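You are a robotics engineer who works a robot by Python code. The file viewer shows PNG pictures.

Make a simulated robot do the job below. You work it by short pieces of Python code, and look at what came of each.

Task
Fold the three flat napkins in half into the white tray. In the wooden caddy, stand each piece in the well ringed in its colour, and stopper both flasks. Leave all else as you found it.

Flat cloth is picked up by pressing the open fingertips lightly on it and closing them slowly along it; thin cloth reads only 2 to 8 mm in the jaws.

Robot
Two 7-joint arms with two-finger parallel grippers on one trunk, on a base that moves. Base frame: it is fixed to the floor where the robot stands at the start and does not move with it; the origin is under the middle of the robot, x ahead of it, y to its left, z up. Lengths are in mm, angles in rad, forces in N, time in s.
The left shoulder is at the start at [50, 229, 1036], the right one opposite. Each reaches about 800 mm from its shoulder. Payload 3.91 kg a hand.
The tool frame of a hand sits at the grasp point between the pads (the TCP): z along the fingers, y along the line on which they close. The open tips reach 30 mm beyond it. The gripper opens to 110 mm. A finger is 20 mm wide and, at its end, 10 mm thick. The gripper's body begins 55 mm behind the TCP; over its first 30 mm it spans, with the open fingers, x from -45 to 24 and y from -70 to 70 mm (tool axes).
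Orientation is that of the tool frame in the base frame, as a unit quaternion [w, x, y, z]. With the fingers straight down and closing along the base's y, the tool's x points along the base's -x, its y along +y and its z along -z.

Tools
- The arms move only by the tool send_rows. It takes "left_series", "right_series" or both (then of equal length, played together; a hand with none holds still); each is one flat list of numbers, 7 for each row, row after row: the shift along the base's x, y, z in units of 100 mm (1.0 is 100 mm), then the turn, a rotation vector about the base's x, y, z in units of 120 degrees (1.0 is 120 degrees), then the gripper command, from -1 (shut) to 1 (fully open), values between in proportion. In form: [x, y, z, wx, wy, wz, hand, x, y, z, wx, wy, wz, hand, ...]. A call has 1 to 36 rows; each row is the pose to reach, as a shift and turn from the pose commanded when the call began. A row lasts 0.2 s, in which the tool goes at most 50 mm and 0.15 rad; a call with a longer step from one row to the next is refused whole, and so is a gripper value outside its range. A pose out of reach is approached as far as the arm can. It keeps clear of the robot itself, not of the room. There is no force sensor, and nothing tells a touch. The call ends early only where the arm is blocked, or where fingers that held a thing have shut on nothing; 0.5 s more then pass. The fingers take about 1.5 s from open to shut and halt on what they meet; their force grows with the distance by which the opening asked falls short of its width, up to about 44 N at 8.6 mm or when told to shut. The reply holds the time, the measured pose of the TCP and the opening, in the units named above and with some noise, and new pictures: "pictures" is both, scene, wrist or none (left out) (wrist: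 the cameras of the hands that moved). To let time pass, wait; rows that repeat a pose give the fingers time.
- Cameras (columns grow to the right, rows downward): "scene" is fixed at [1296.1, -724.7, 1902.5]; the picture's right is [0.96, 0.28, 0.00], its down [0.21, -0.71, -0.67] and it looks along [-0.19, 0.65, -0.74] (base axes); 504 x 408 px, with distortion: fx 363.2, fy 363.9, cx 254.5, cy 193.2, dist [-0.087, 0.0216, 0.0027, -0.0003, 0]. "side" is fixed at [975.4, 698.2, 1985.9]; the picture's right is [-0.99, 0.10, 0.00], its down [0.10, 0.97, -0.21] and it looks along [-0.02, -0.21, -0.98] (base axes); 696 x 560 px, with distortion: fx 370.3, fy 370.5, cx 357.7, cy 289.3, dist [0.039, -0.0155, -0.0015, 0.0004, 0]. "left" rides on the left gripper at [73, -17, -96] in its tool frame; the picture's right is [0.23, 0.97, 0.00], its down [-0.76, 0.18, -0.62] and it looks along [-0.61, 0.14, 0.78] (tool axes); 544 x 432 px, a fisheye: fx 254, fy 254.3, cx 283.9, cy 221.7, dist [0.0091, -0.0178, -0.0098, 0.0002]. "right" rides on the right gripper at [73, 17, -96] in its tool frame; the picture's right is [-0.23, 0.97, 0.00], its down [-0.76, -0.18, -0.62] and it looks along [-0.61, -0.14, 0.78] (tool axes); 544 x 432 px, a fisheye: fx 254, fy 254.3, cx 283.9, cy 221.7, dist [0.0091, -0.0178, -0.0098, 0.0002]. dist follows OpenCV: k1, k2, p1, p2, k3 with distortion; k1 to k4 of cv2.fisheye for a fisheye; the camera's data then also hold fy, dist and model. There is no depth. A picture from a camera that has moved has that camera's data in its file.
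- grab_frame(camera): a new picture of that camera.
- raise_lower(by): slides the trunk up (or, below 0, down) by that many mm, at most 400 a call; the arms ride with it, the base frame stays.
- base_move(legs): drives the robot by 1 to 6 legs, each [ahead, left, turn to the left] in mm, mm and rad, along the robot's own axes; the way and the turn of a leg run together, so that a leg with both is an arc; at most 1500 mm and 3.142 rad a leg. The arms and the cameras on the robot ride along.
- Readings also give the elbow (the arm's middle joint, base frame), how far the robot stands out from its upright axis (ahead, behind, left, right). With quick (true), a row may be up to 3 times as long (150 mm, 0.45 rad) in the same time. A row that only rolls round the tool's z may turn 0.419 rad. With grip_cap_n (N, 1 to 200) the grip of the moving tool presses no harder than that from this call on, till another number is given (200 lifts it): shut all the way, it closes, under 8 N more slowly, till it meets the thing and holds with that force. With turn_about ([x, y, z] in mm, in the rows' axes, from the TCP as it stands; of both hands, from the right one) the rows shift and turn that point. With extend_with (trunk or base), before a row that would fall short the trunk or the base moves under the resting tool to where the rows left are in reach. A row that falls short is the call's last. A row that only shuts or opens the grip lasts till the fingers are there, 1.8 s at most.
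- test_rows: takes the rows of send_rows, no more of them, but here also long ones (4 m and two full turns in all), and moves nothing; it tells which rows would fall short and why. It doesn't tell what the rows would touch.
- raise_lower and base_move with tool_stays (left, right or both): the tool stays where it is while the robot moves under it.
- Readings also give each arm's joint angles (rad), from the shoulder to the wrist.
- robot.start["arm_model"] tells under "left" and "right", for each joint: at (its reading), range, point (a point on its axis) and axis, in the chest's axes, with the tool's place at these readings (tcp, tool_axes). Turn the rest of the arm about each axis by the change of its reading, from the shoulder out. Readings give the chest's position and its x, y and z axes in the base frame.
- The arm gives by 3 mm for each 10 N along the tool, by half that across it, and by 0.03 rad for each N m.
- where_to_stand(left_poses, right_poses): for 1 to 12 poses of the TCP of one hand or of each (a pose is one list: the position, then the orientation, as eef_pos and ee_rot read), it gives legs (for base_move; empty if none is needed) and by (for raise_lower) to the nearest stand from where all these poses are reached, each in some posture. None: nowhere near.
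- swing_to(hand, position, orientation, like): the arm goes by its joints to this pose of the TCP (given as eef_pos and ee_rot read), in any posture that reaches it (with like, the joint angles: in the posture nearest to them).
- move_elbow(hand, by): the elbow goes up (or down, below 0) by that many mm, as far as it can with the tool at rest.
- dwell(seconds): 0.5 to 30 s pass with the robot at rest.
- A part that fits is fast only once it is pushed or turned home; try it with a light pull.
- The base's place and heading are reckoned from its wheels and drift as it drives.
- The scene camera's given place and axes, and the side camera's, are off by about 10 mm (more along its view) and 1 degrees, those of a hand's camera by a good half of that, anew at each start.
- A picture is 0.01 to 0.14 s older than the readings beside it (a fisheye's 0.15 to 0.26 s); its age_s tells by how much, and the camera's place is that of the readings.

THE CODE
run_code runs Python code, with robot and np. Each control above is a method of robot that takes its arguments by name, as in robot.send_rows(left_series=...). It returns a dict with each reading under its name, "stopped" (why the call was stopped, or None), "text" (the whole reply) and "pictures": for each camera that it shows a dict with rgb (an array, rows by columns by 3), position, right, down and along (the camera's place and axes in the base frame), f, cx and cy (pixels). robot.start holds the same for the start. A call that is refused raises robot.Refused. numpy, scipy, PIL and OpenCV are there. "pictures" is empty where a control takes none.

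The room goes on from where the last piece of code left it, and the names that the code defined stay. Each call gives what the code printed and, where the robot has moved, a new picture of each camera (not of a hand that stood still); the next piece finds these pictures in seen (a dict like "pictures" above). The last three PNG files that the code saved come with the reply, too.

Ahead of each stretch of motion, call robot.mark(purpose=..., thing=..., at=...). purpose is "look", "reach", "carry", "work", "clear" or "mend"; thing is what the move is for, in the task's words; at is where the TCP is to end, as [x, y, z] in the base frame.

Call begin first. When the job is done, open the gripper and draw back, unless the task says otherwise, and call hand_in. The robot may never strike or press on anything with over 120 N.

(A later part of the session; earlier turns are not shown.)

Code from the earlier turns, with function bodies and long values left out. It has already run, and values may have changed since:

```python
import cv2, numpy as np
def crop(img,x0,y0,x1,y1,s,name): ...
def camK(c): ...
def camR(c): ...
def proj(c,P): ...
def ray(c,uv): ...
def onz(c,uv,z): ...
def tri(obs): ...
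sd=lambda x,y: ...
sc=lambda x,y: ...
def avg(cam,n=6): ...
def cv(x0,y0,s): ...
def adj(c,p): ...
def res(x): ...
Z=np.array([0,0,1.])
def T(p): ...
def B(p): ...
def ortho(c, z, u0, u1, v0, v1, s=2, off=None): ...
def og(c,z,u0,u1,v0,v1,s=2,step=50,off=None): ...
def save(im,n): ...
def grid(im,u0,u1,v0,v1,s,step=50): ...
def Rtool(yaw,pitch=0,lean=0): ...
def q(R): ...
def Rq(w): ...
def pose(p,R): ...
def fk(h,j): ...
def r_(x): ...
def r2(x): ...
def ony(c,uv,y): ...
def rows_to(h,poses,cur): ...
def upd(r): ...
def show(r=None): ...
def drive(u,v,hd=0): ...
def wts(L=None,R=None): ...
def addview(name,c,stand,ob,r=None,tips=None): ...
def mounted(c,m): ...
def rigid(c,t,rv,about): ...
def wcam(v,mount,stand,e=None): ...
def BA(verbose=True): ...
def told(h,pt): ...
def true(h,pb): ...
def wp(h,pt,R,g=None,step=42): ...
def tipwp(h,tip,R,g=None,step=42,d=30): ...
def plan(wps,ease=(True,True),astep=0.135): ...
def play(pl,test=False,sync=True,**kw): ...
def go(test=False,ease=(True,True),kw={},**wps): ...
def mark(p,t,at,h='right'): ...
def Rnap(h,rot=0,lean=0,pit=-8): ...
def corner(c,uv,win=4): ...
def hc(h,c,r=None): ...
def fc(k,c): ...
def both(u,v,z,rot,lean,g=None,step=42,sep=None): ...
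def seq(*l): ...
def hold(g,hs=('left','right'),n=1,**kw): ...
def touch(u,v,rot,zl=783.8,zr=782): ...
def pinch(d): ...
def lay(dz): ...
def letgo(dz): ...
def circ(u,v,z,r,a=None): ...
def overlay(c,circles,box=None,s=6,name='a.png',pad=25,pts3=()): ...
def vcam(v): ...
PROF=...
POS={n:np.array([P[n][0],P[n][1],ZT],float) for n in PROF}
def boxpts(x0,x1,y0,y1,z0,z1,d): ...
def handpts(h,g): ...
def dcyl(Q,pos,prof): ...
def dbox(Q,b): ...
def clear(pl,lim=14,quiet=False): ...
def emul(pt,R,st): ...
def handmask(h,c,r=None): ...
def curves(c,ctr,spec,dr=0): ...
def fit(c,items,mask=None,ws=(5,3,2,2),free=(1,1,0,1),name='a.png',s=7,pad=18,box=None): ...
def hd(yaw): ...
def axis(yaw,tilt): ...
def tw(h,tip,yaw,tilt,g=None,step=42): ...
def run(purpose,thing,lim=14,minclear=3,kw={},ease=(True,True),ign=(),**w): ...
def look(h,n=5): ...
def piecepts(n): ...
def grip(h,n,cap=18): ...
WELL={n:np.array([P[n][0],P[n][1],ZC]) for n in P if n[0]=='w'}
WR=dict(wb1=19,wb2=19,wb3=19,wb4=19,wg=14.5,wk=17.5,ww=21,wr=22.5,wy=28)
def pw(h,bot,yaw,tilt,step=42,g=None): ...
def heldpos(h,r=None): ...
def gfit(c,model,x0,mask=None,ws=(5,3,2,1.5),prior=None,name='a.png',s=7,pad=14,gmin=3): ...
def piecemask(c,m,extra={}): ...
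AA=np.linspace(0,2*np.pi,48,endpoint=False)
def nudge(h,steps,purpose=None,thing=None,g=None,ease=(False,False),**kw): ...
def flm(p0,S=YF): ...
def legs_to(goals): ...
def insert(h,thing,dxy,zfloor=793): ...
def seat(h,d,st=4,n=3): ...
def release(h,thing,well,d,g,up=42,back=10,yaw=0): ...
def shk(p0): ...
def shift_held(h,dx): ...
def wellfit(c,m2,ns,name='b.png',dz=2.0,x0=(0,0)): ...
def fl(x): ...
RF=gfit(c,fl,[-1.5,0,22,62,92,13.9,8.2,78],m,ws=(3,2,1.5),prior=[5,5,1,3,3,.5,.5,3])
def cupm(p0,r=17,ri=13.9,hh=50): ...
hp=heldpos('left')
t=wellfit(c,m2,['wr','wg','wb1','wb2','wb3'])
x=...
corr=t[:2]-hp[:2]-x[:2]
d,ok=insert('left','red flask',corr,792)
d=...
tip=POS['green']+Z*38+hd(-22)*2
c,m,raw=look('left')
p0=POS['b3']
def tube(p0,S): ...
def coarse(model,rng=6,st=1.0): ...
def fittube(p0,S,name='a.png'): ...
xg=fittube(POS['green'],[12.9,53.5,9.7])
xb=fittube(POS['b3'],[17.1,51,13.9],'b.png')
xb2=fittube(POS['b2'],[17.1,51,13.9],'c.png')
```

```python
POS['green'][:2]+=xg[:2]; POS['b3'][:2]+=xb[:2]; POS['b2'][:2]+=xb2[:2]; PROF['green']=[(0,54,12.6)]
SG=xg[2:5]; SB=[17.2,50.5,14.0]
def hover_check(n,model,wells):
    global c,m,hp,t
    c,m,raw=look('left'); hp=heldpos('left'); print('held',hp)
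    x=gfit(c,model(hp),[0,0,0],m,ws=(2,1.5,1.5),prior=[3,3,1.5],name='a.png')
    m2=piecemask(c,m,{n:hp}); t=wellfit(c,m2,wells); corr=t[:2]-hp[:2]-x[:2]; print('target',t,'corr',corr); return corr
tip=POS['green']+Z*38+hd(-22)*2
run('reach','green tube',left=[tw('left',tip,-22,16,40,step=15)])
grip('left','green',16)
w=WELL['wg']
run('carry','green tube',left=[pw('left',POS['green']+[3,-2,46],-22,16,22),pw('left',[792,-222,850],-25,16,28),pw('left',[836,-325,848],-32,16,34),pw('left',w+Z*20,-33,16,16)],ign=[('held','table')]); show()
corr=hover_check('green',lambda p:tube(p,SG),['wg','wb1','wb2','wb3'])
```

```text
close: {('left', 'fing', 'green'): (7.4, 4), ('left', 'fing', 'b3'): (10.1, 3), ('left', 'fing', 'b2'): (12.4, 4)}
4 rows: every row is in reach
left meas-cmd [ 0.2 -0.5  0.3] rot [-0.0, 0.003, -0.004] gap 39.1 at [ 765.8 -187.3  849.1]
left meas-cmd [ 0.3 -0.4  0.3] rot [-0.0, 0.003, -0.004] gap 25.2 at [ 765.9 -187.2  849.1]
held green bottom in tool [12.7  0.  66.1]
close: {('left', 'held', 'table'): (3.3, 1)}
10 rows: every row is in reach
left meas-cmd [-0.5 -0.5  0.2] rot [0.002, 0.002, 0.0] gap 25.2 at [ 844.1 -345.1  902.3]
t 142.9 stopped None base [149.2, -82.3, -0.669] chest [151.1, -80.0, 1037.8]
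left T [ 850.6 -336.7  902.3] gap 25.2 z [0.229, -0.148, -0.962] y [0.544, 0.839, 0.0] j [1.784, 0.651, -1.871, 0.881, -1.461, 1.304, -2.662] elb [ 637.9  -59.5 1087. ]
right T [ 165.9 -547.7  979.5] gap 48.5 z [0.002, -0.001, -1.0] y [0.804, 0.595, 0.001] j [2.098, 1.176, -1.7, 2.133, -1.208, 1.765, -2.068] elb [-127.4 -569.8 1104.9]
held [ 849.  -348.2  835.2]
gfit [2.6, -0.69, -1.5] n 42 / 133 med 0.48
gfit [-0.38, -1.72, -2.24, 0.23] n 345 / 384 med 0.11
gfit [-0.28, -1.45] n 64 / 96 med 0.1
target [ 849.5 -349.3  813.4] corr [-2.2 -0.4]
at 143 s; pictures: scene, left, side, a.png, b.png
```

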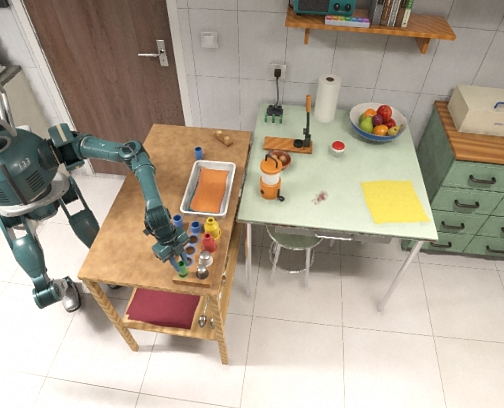

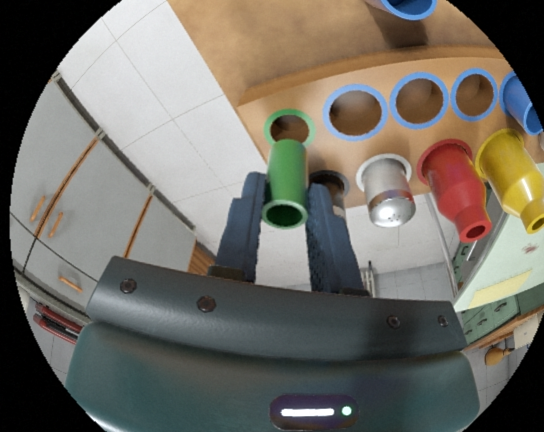

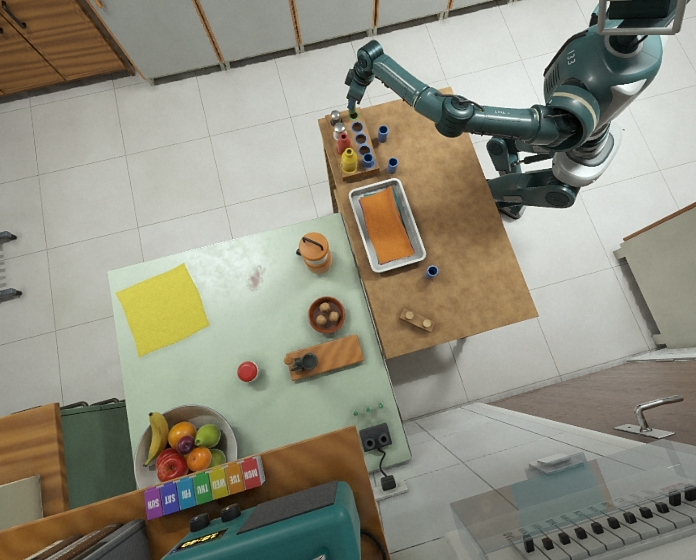

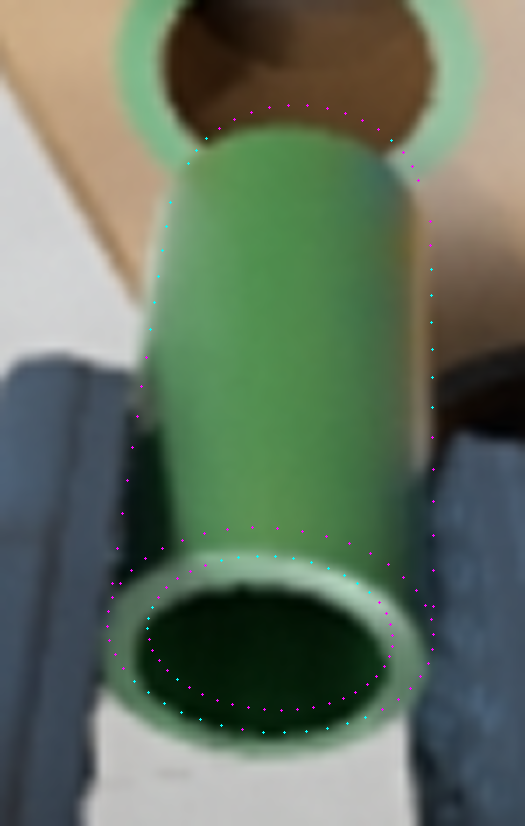

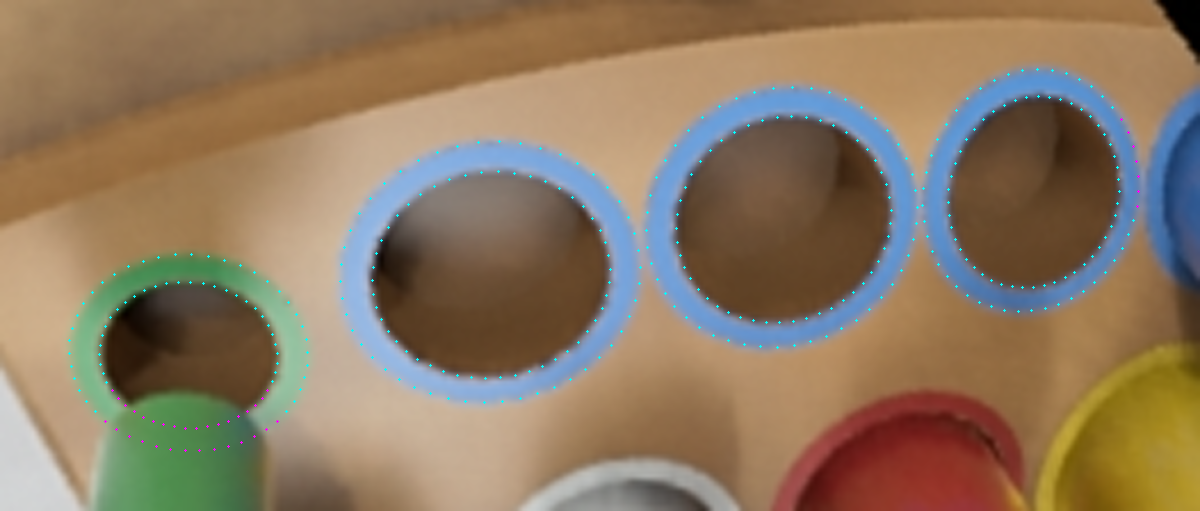

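```python
x0=coarse(tube(hp,SG),7); x=gfit(c,tube(hp,SG),[*x0,0],m,ws=(2,1.5,1.5),prior=[3,3,1.5],name='a.png')
xl=gfit(c,lambda y:curves(c,hp+[y[0],y[1],x[2]],[('c',0,SG[0]-.8,-70,70,1),('s',3,25,SG[0])]),x[:2],m,ws=(1.5,1.5),prior=[3,3],name=None)
print(t[:2]-hp[:2]-x[:2],t[:2]-hp[:2]-xl)
```

```text
gfit [2.89, -1.48, 0.69] n 87 / 133 med 0.46
gfit [3.38, -1.21] n 38 / 45 med 0.29
[-2.5  0.4] [-3.   0.2]
at 143 s; pictures: a.png
```

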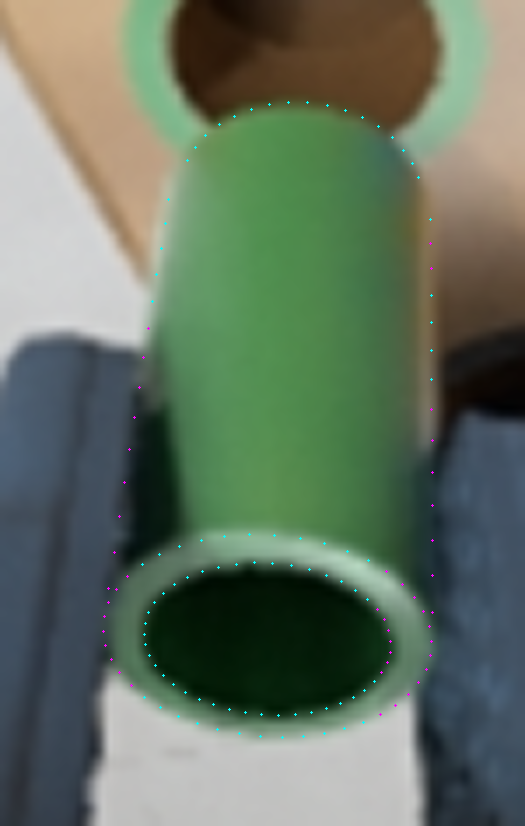

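```python
shift_held('left',[3.2,-1.3,0.7])
def insert2(n,thing,dxy,model,wells,zfloor=793,zr=None):
    h='left'; z0=heldpos(h)[2]; zr=zr or t[2]
    nudge(h,[([*dxy,zr+6-z0],8)],'carry',thing)
    corr=hover_check(n,model,wells)
    if np.linalg.norm(corr)>3.5: print('look first'); return None,False
    d=nudge(h,[([*corr,-3],3),([*corr,-10],7)])
    if d[2]>1.0: print('on the rim?'); return d,False
    d=nudge(h,[([0,0,zfloor+5-(zr-4)],8),([0,0,zfloor-(zr-4)],4)]); return seat(h,d,3),True
d,ok=insert2('green','green tube',[-2.8,0.3],lambda p:tube(p,SG),['wg','wb1','wb2','wb3'],793)
c,m,raw=look('left',3); crop(c['rgb'],200,90,380,250,5,'c.png')
```

```text
left meas-cmd [ 0.5 -0.1  0.1] rot [0.003, -0.0, 0.001] gap 25.2 at [ 842.3 -344.3  885.6]
held [ 850.6 -348.7  819.2]
gfit [-0.39, -0.46, -0.03] n 88 / 133 med 0.33
gfit [2.81, 1.19, -1.53, 1.33] n 169 / 384 med 0.45
gfit [2.9, 1.3] n 30 / 96 med 0.4
target [ 852.6 -346.5  814.1] corr [2.4 2.6]
look first
at 144 s; pictures: scene, left, side, a.png, b.png, c.png
```

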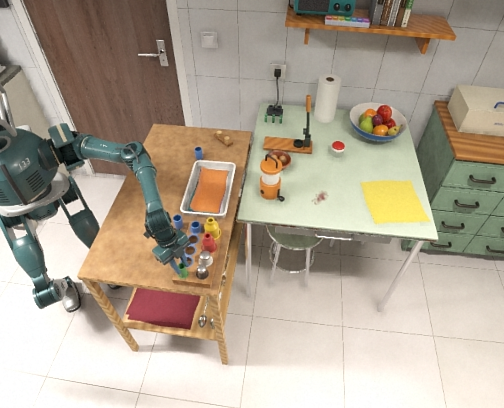

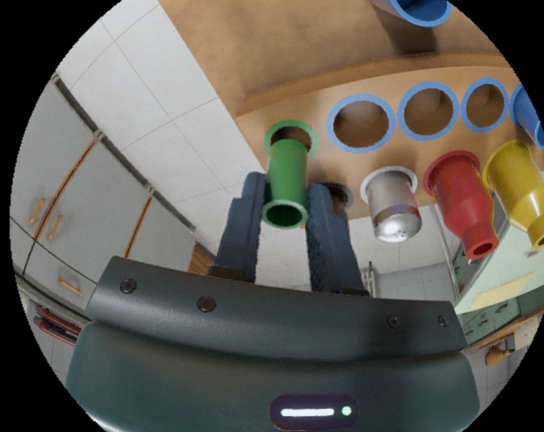

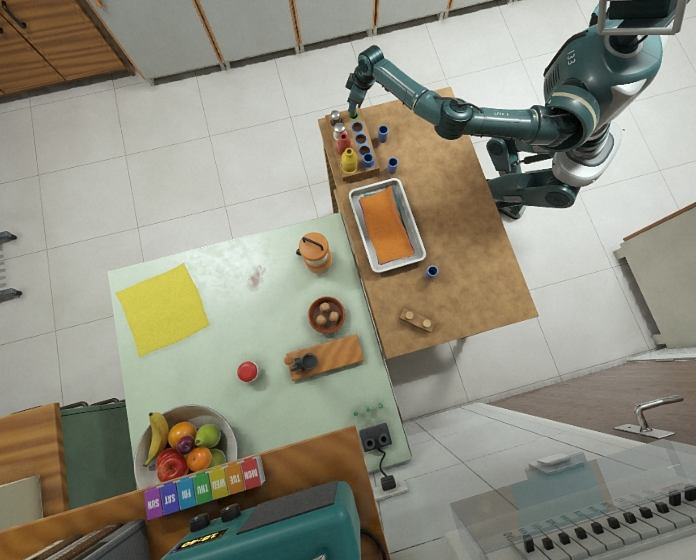

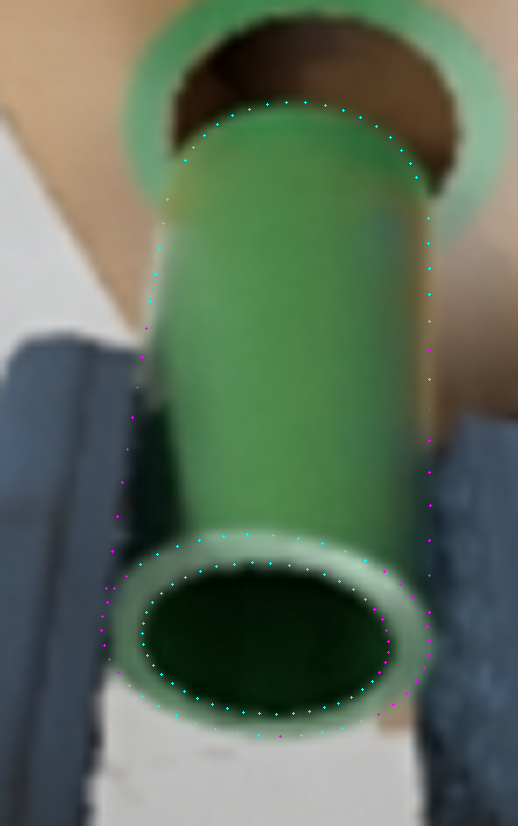

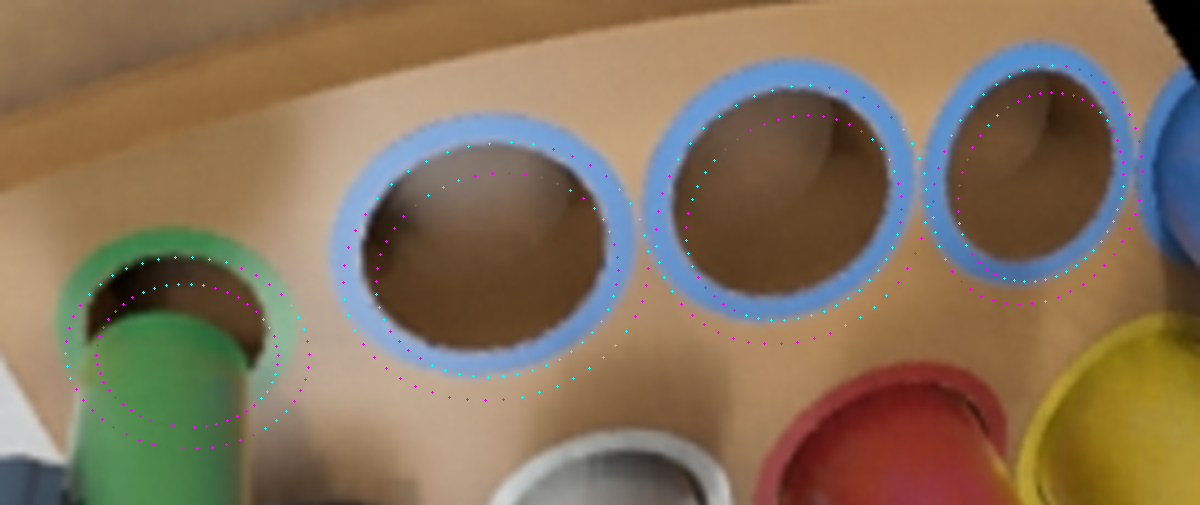

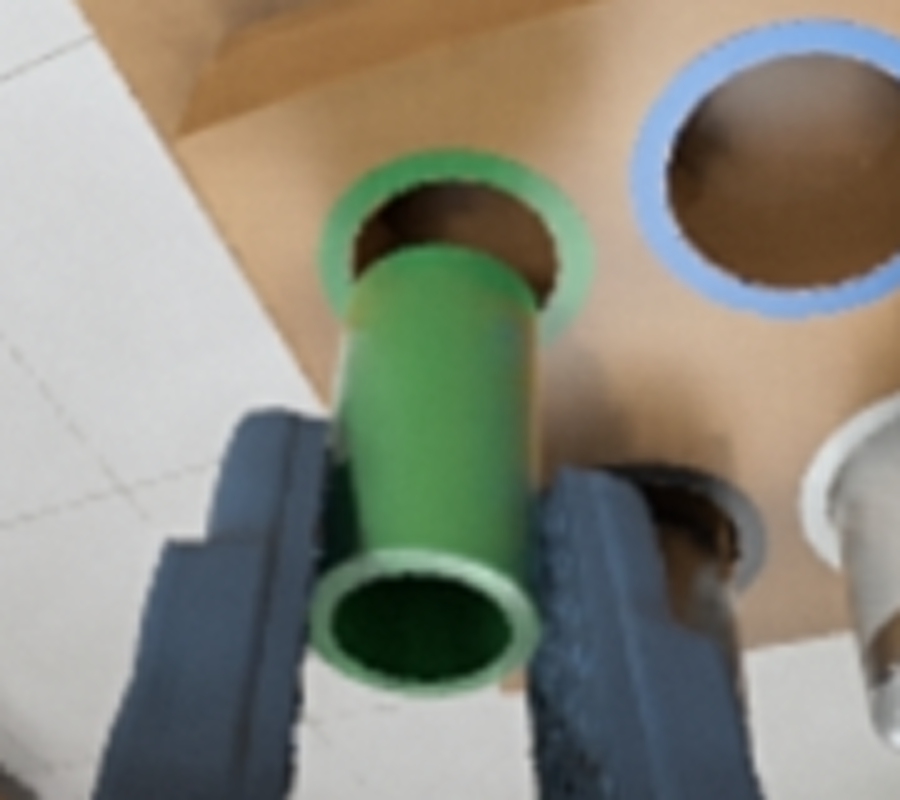

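```python
_wf=wellfit
def wellfit(c,m2,ns,name='b.png',dz=2.0):
    x0=coarse(lambda x:[circ(WELL[n][0]+x[0],WELL[n][1]+x[1],814,r,AA) for n in ns for r in(WR[n],WR[n]+4.9)],7)
    return _wf(c,m2,ns,name,dz,x0=(x0[0]-1,x0[1]+.5))
corr=hover_check('green',lambda p:tube(p,SG),['wg','wb1','wb2','wb3'])
```

```text
held [ 850.6 -348.7  819.2]
gfit [-0.36, -0.48, -0.06] n 88 / 133 med 0.33
gfit [-1.05, 0.35, -4.47, 0.38] n 340 / 384 med 0.12
gfit [-0.93, 0.64] n 62 / 96 med 0.12
target [ 848.8 -347.2  811.1] corr [-1.4  2. ]
at 144 s; pictures: a.png, b.png
```

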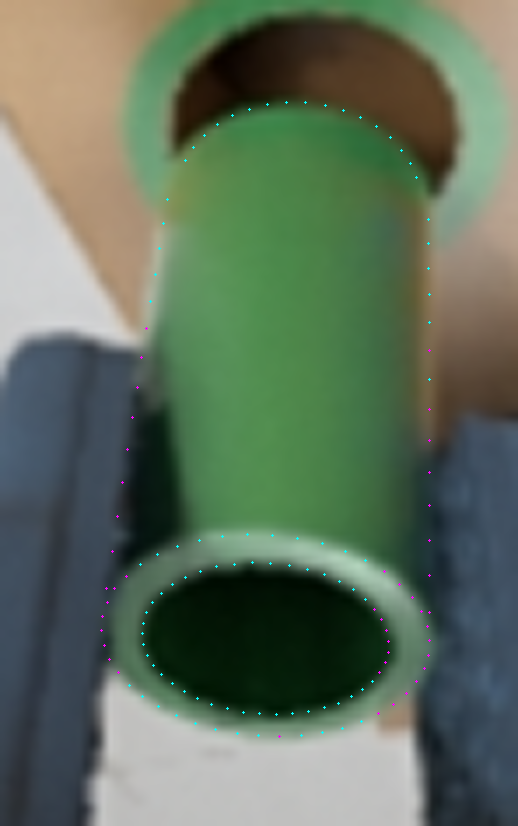

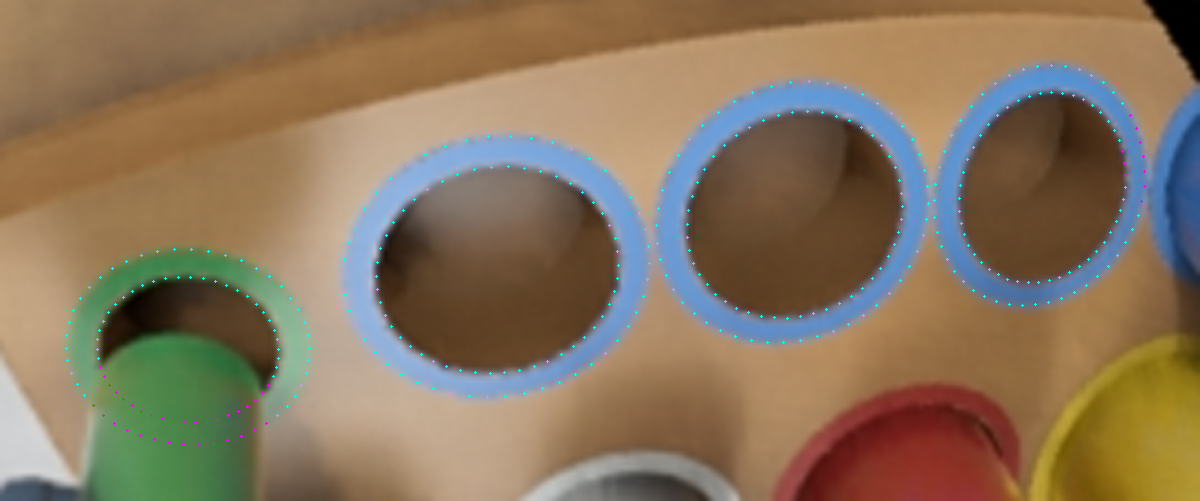

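```python
def down(corr,thing,depth=20.5):
    h='left'; z0=heldpos(h)[2]; gap=z0-t[2]
    d=nudge(h,[([*corr,-max(gap-4,1)],6),([*corr,-gap-4],8)],'carry',thing)
    if d[2]>1.0: print('on the rim?'); return d,False
    d=nudge(h,[([0,0,-(depth-4)+4],8),([0,0,-(depth-4)],4)]); return seat(h,d,3),True
d,ok=down([-1.5,1.7],'green tube')
c,m,raw=look('left',3); crop(c['rgb'],200,90,380,250,5,'c.png')
```

```text
left meas-cmd [-0.6 -0.6 -0.1] rot [0.003, -0.0, 0.001] gap 25.2 at [ 839.8 -343.1  873.4]
left meas-cmd [-0.7 -0.2  4.6] rot [-0.001, -0.004, 0.0] gap 25.2 at [ 839.7 -342.6  861.6]
bottom [ 848.2 -347.2  795.3] give [-0.7 -0.2  4.6]
at 145 s; pictures: scene, left, side, c.png
```

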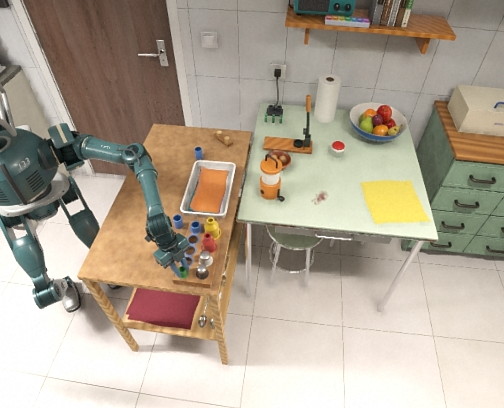

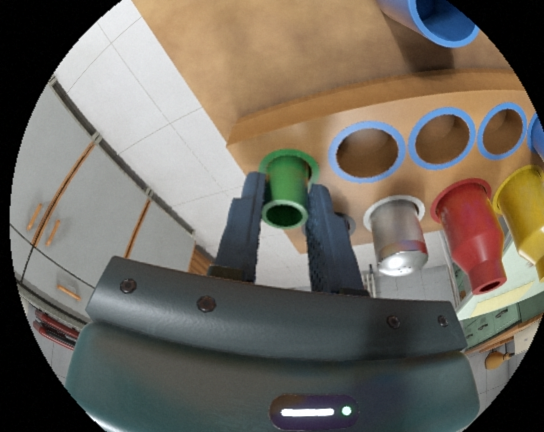

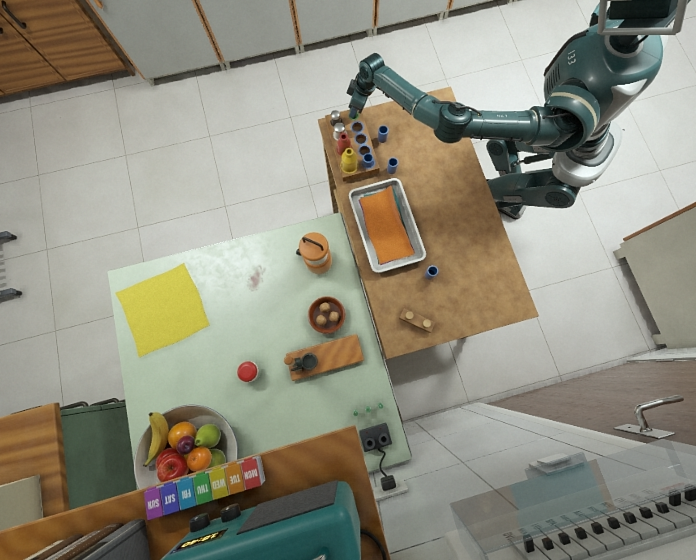

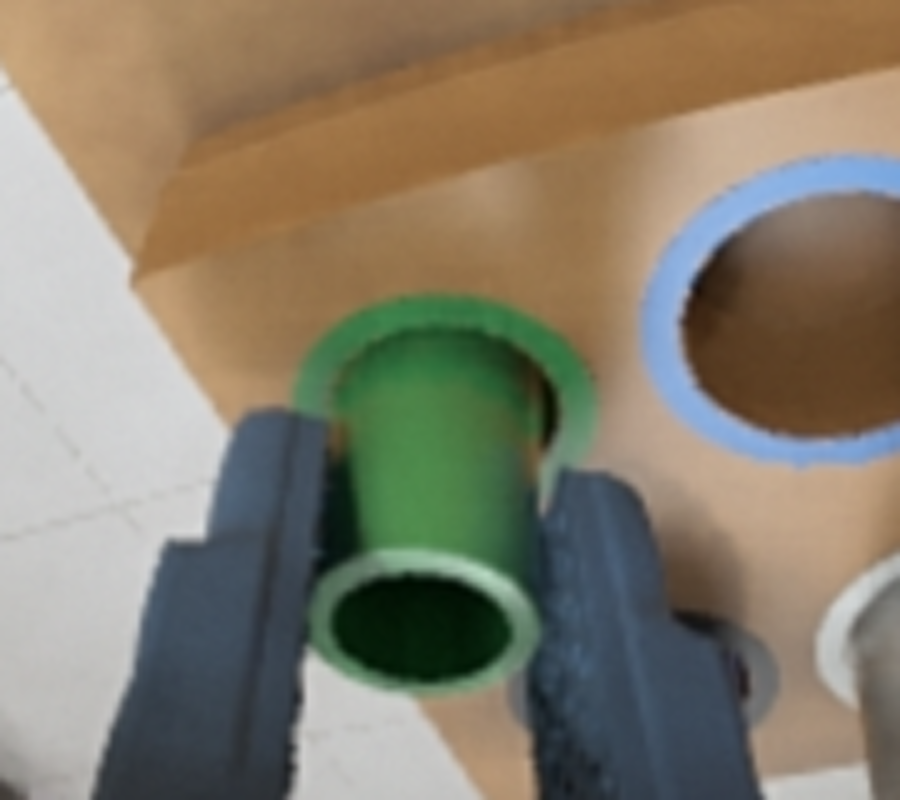

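```python
ZF=795.5
release('left','green tube',WELL['wg'],d,42,up=34,back=14,yaw=-33)
tip=POS['b3']+Z*35+hd(-30)*3
run('reach','blue cup',left=[tw('left',tip-axis(-30,15)*15+Z*24,-30,15,56,32)]); show()
c,m,raw=look('left'); xb=fittube(POS['b3'],SB)
```

```text
close: {('left', 'fing', 'green'): (-12.0, 1), ('left', 'fing', 'caddy'): (11.9, 1)}
left meas-cmd [0.7 0.  0.7] rot [0.001, 0.0, 0.0] gap 42.2 at [ 829.5 -334.7  896.3]
close: {}
5 rows: every row is in reach
left meas-cmd [-0.9  0.3  0.3] rot [-0.005, -0.006, -0.005] gap 54.2 at [ 755.7 -244.3  884.8]
t 148.4 stopped None base [149.2, -82.3, -0.669] chest [151.1, -79.8, 1037.8]
left T [ 760.5 -237.4  884.8] gap 54.2 z [0.229, -0.135, -0.964] y [0.504, 0.864, -0.001] j [1.92, 1.093, -1.939, 1.663, -1.621, 1.325, -2.264] elb [ 639.6   78.  1086.1]
right T [ 165.5 -547.5  979.6] gap 48.5 z [0.002, -0.001, -1.0] y [0.804, 0.595, 0.001] j [2.098, 1.178, -1.7, 2.131, -1.208, 1.765, -2.068] elb [-127.4 -569.8 1104.9]
gfit [-0.23, 0.93, 17.18, 51.33, 13.95] n 132 / 133 med 0.11
at 148 s; pictures: scene, left, side, a.png
```

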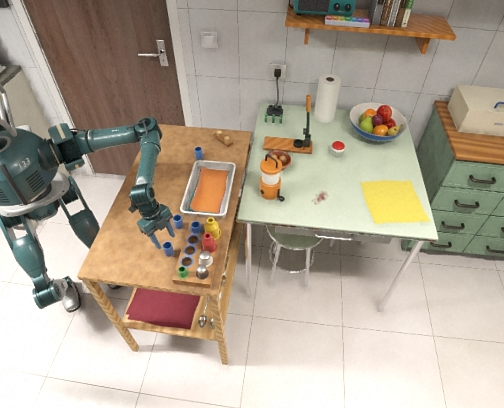

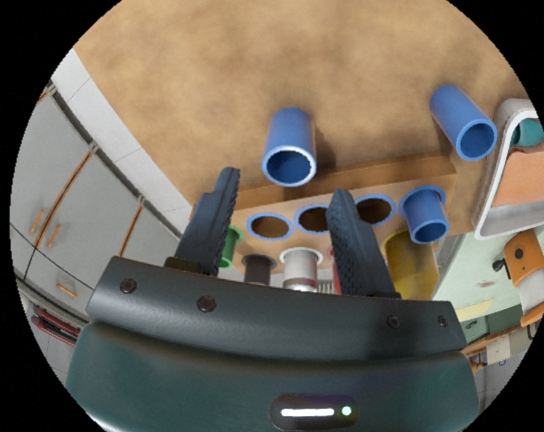

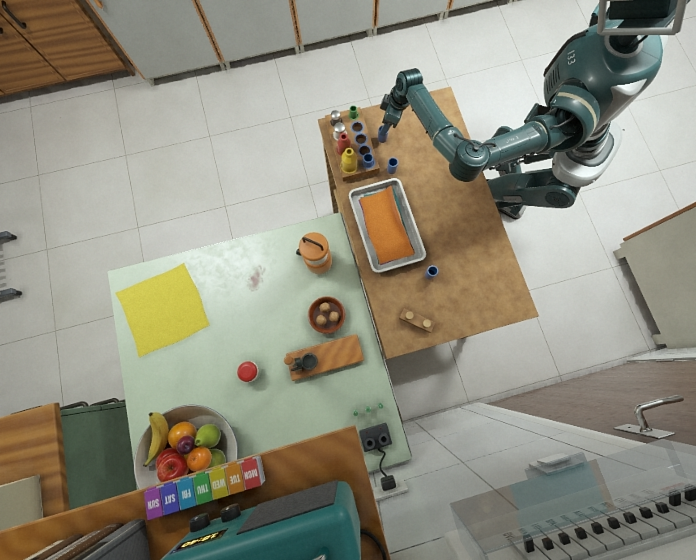

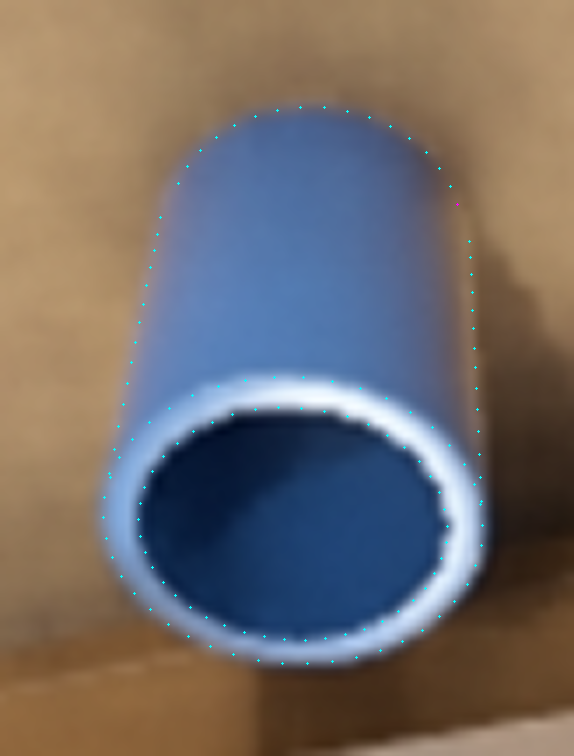

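```python
SB=[17.15,51,13.95]
def pick_tube(n,thing,yaw,tilt,S,g,zt=35,fwd=4):
    global c,m
    run('reach',thing,left=[tw('left',POS[n]+Z*zt+hd(yaw)*fwd,yaw,tilt,g,step=15)])
    grip('left',n,16)
    c,m,raw=look('left'); hp=heldpos('left'); x0=coarse(tube(hp,S),6)
    x=gfit(c,tube(hp,S),[*x0,0],m,ws=(2,1.5,1.5),prior=[3,3,1.5],name='c.png'); shift_held('left',x)
POS['b3'][:2]+=xb[:2]
pick_tube('b3','blue cup',-30,15,SB,50)
w=WELL['wb1']+[-1,0.3,0]
run('carry','blue cup',left=[pw('left',POS['b3']+[4,-2,44],-30,15,22),pw('left',[800,-270,845],-32,15,28),pw('left',w+Z*26,-36,15,26),pw('left',w+Z*7,-36,15,9)],ign=[('held','table')]); show()
corr=hover_check('b3',lambda p:tube(p,SB),['wb1','wb2','wb3'])
```

```text
close: {('left', 'fing', 'b3'): (7.9, 4)}
4 rows: every row is in reach
left meas-cmd [-0.1  0.5  0.2] rot [-0.004, -0.002, -0.003] gap 51.4 at [ 760.6 -245.6  846.2]
left meas-cmd [-0.2  0.6  0.2] rot [-0.004, -0.002, -0.003] gap 32.9 at [ 760.5 -245.6  846.2]
held b3 bottom in tool [12.8  0.  63.1]
gfit [2.74, -1.39, 0.93] n 90 / 133 med 0.11
close: {('left', 'held', 'table'): (4.2, 1), ('left', 'held', 'caddy'): (6.9, 9)}
9 rows: every row is in reach
left meas-cmd [ 0.3 -0.3  0.1] rot [0.002, 0.004, -0.001] gap 32.9 at [ 843.2 -293.9  885.4]
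t 153.6 stopped None base [149.2, -82.3, -0.669] chest [151.2, -80.0, 1036.2]
left T [ 848.8 -285.5  885.4] gap 32.9 z [0.206, -0.151, -0.967] y [0.588, 0.809, -0.001] j [1.806, 0.831, -1.894, 1.086, -1.471, 1.281, -2.691] elb [ 645.8   -5.1 1081.7]
right T [ 165.7 -547.4  979.6] gap 48.5 z [0.002, -0.001, -1.0] y [0.804, 0.595, 0.001] j [2.101, 1.176, -1.698, 2.129, -1.204, 1.766, -2.068] elb [-127.2 -570.  1103.8]
held [ 848.8 -297.8  822.1]
gfit [0.39, 0.03, -0.01] n 87 / 133 med 0.29
gfit [-1.4, 0.02, -4.01, 0.18] n 244 / 288 med 0.12
gfit [-1.43, 0.18] n 57 / 96 med 0.13
target [ 848.3 -297.6  811.6] corr [-0.8  0.1]
at 154 s; pictures: scene, left, side, c.png, a.png, b.png
```

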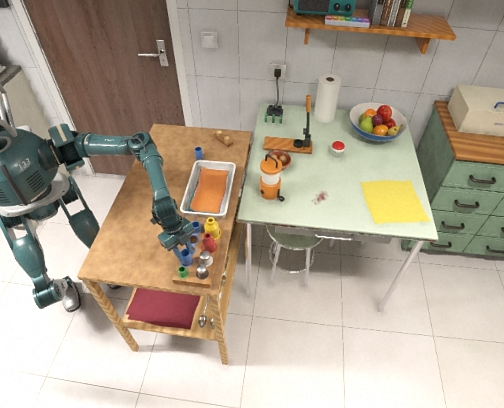

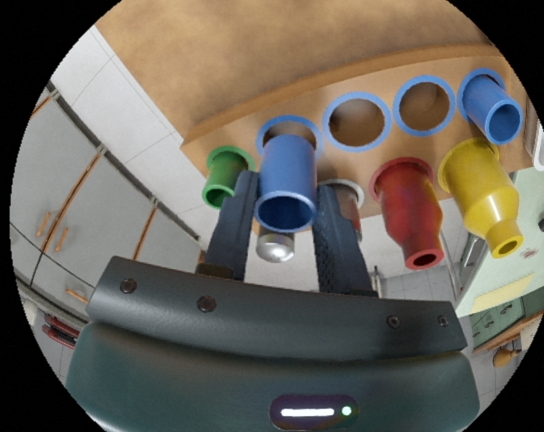

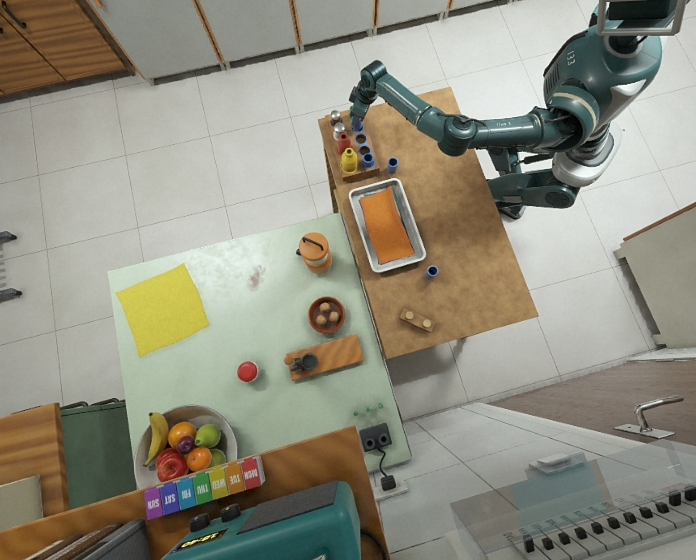

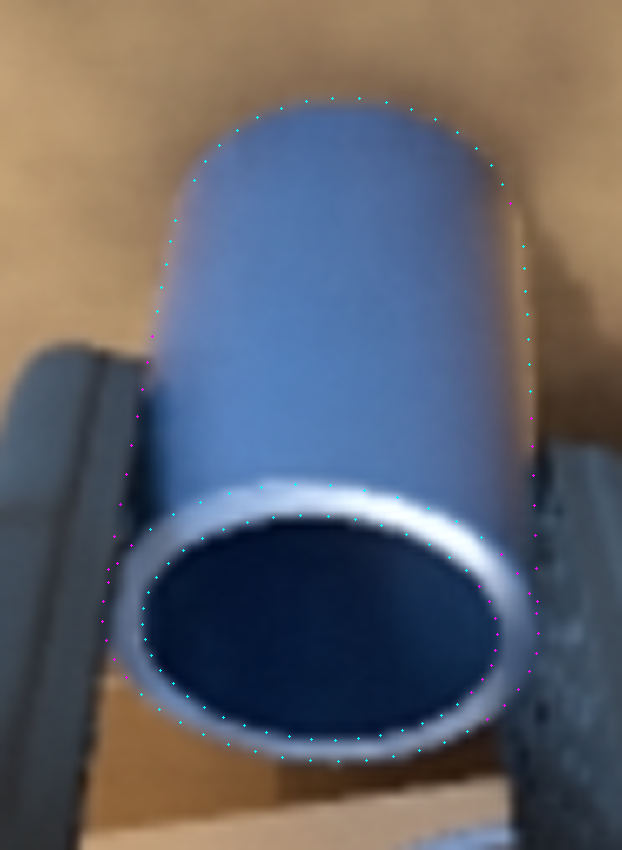

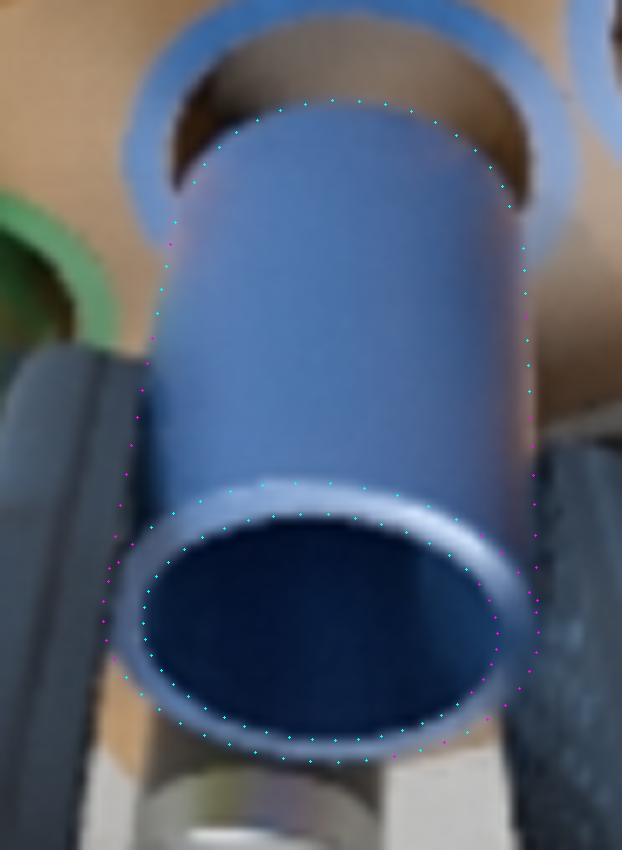

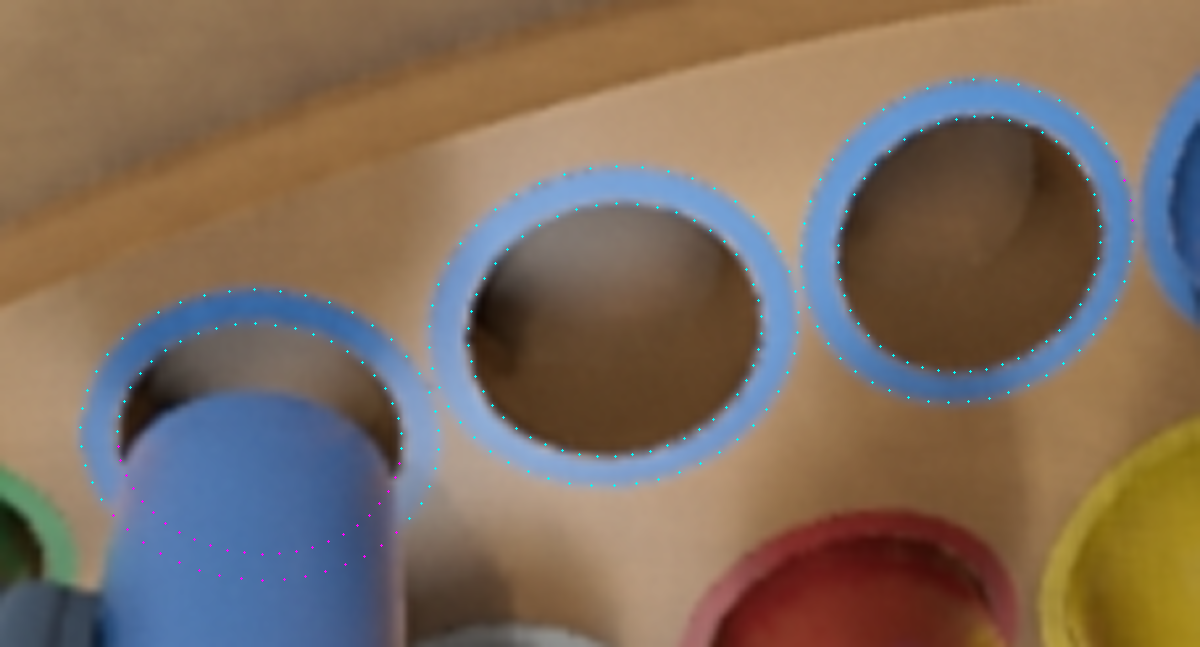

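```python
d,ok=down(corr,'blue cup',19)
if ok and heldpos('left')[2]<799:
    release('left','blue cup',WELL['wb1'],d,44,up=34,back=14,yaw=-36)
    tip=POS['b2']+Z*35+hd(-25)*3
    run('reach','blue cup',left=[tw('left',[795,-215,868],-30,15,48),tw('left',tip-axis(-25,15)*15+Z*24,-25,15,56,32)]); show()
    c,m,raw=look('left'); xb=fittube(POS['b2'],SB)
```

```text
left meas-cmd [ 0.  -0.2  0.3] rot [0.002, 0.004, -0.001] gap 32.9 at [ 842.1 -293.7  871.1]
left meas-cmd [ 0.  -0.2  2.6] rot [-0.001, 0.003, 0.001] gap 32.9 at [ 842.1 -293.7  858.4]
bottom [ 847.8 -297.7  795.1] give [ 0.  -0.2  2.6]
close: {('left', 'fing', 'b3'): (-15.7, 1), ('left', 'fing', 'caddy'): (10.1, 1), ('left', 'fing', 'green'): (9.3, 3)}
left meas-cmd [ 0.5 -0.1  0.6] rot [-0.002, 0.001, 0.001] gap 43.7 at [ 831.4 -285.1  893. ]
close: {}
7 rows: every row is in reach
left meas-cmd [-0.2 -0.3  0.1] rot [-0.003, -0.003, -0.002] gap 54.7 at [ 757.5 -118.8  884.6]
t 158.7 stopped None base [149.2, -82.3, -0.669] chest [151.3, -79.8, 1037.1]
left T [ 760.4 -111.9  884.6] gap 54.7 z [0.237, -0.113, -0.965] y [0.425, 0.905, -0.002] j [1.984, 1.484, -1.909, 1.885, -1.703, 1.445, -2.339] elb [ 597.6  185.2 1048.9]
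right T [ 165.5 -547.4  979.6] gap 48.5 z [0.002, -0.001, -1.0] y [0.804, 0.595, 0.001] j [2.1, 1.176, -1.698, 2.131, -1.206, 1.765, -2.068] elb [-127.2 -570.  1103.8]
gfit [1.73, 1.83, 17.12, 50.89, 13.93] n 131 / 133 med 0.12
at 159 s; pictures: scene, left, side, a.png
```

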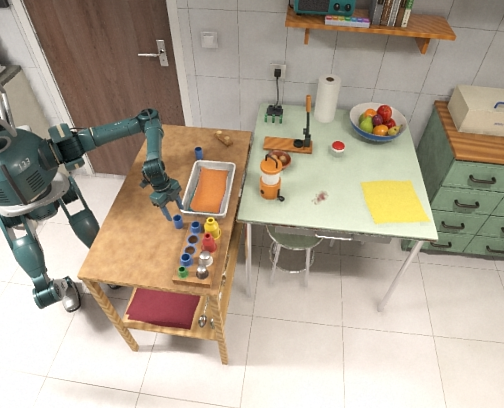

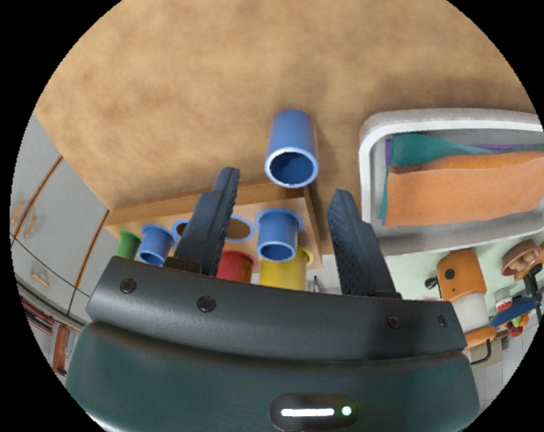

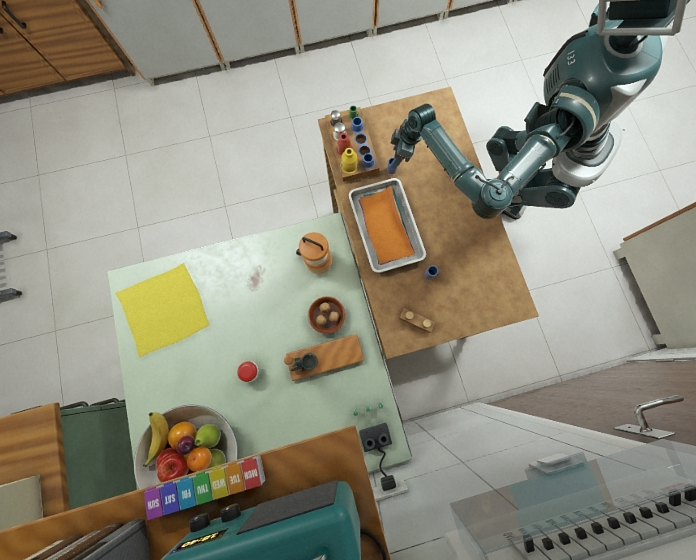

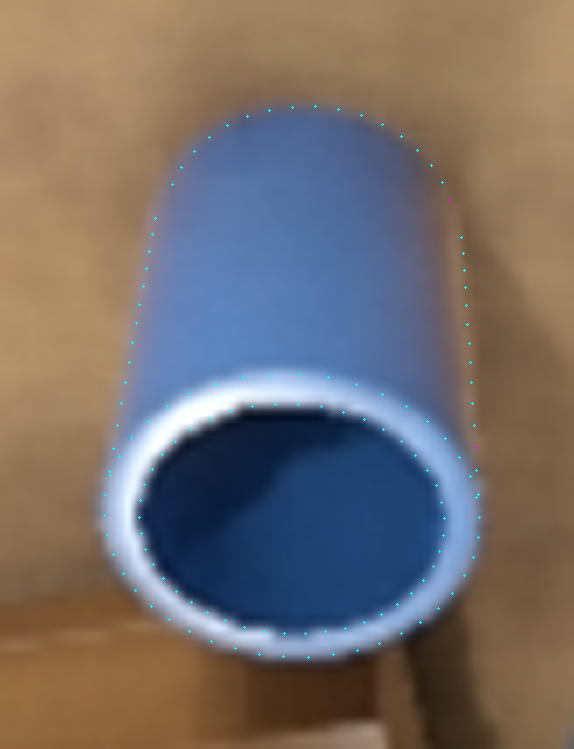

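```python
NAP1=c
POS['b2'][:2]+=xb[:2]
pick_tube('b2','blue cup',-25,15,SB,50,fwd=5)
w=WELL['wb2']+[-1.4,0.3,0]
run('carry','blue cup',left=[pw('left',POS['b2']+[2,-6,44],-25,15,22),pw('left',[800,-195,845],-32,15,30),pw('left',w+Z*26,-38,15,28),pw('left',w+Z*7,-38,15,9)],ign=[('held','table')]); show()
corr=hover_check('b2',lambda p:tube(p,SB),['wb2','wb3','wb4','wb1'])
```

```text
close: {('left', 'fing', 'b2'): (7.9, 4), ('left', 'fing', 'tray'): (10.7, 4)}
4 rows: every row is in reach
left meas-cmd [ 0.5 -0.4  0.2] rot [-0.0, 0.001, -0.002] gap 51.4 at [ 765.2 -119.5  846.2]
left meas-cmd [ 0.3 -0.4  0.1] rot [-0.001, -0.001, -0.002] gap 34.3 at [ 765.  -119.6  846.1]
held b2 bottom in tool [14.4  0.  62.5]
gfit [2.15, -0.47, 0.46] n 94 / 133 med 0.13
close: {('left', 'held', 'table'): (3.7, 1), ('left', 'held', 'caddy'): (7.0, 11), ('left', 'fing', 'b3'): (12.2, 11)}
11 rows: every row is in reach
left meas-cmd [ 0.  -0.9  0.5] rot [0.001, 0.003, 0.001] gap 34.3 at [ 844.5 -247.5  886.1]
t 164.4 stopped None base [149.2, -82.3, -0.669] chest [151.4, -79.9, 1037.2]
left T [ 849.4 -239.2  886.1] gap 34.3 z [0.202, -0.158, -0.967] y [0.615, 0.789, -0.001] j [1.84, 0.979, -1.901, 1.225, -1.496, 1.285, -2.735] elb [ 645.5   41.5 1081. ]
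right T [ 165.7 -547.5  979.6] gap 48.5 z [0.002, -0.001, -1.0] y [0.804, 0.595, 0.001] j [2.1, 1.176, -1.7, 2.131, -1.206, 1.765, -2.068] elb [-127.2 -570.  1103.8]
held [ 848.1 -249.8  822.4]
gfit [0.35, -0.36, -0.2] n 93 / 133 med 0.29
gfit [-2.03, -0.86, -2.62, 0.11] n 190 / 384 med 0.12
gfit [-2.06, -0.93] n 53 / 96 med 0.26
target [ 847.6 -250.2  813. ] corr [-0.8 -0. ]
at 164 s; pictures: scene, left, side, c.png, a.png, b.png
```

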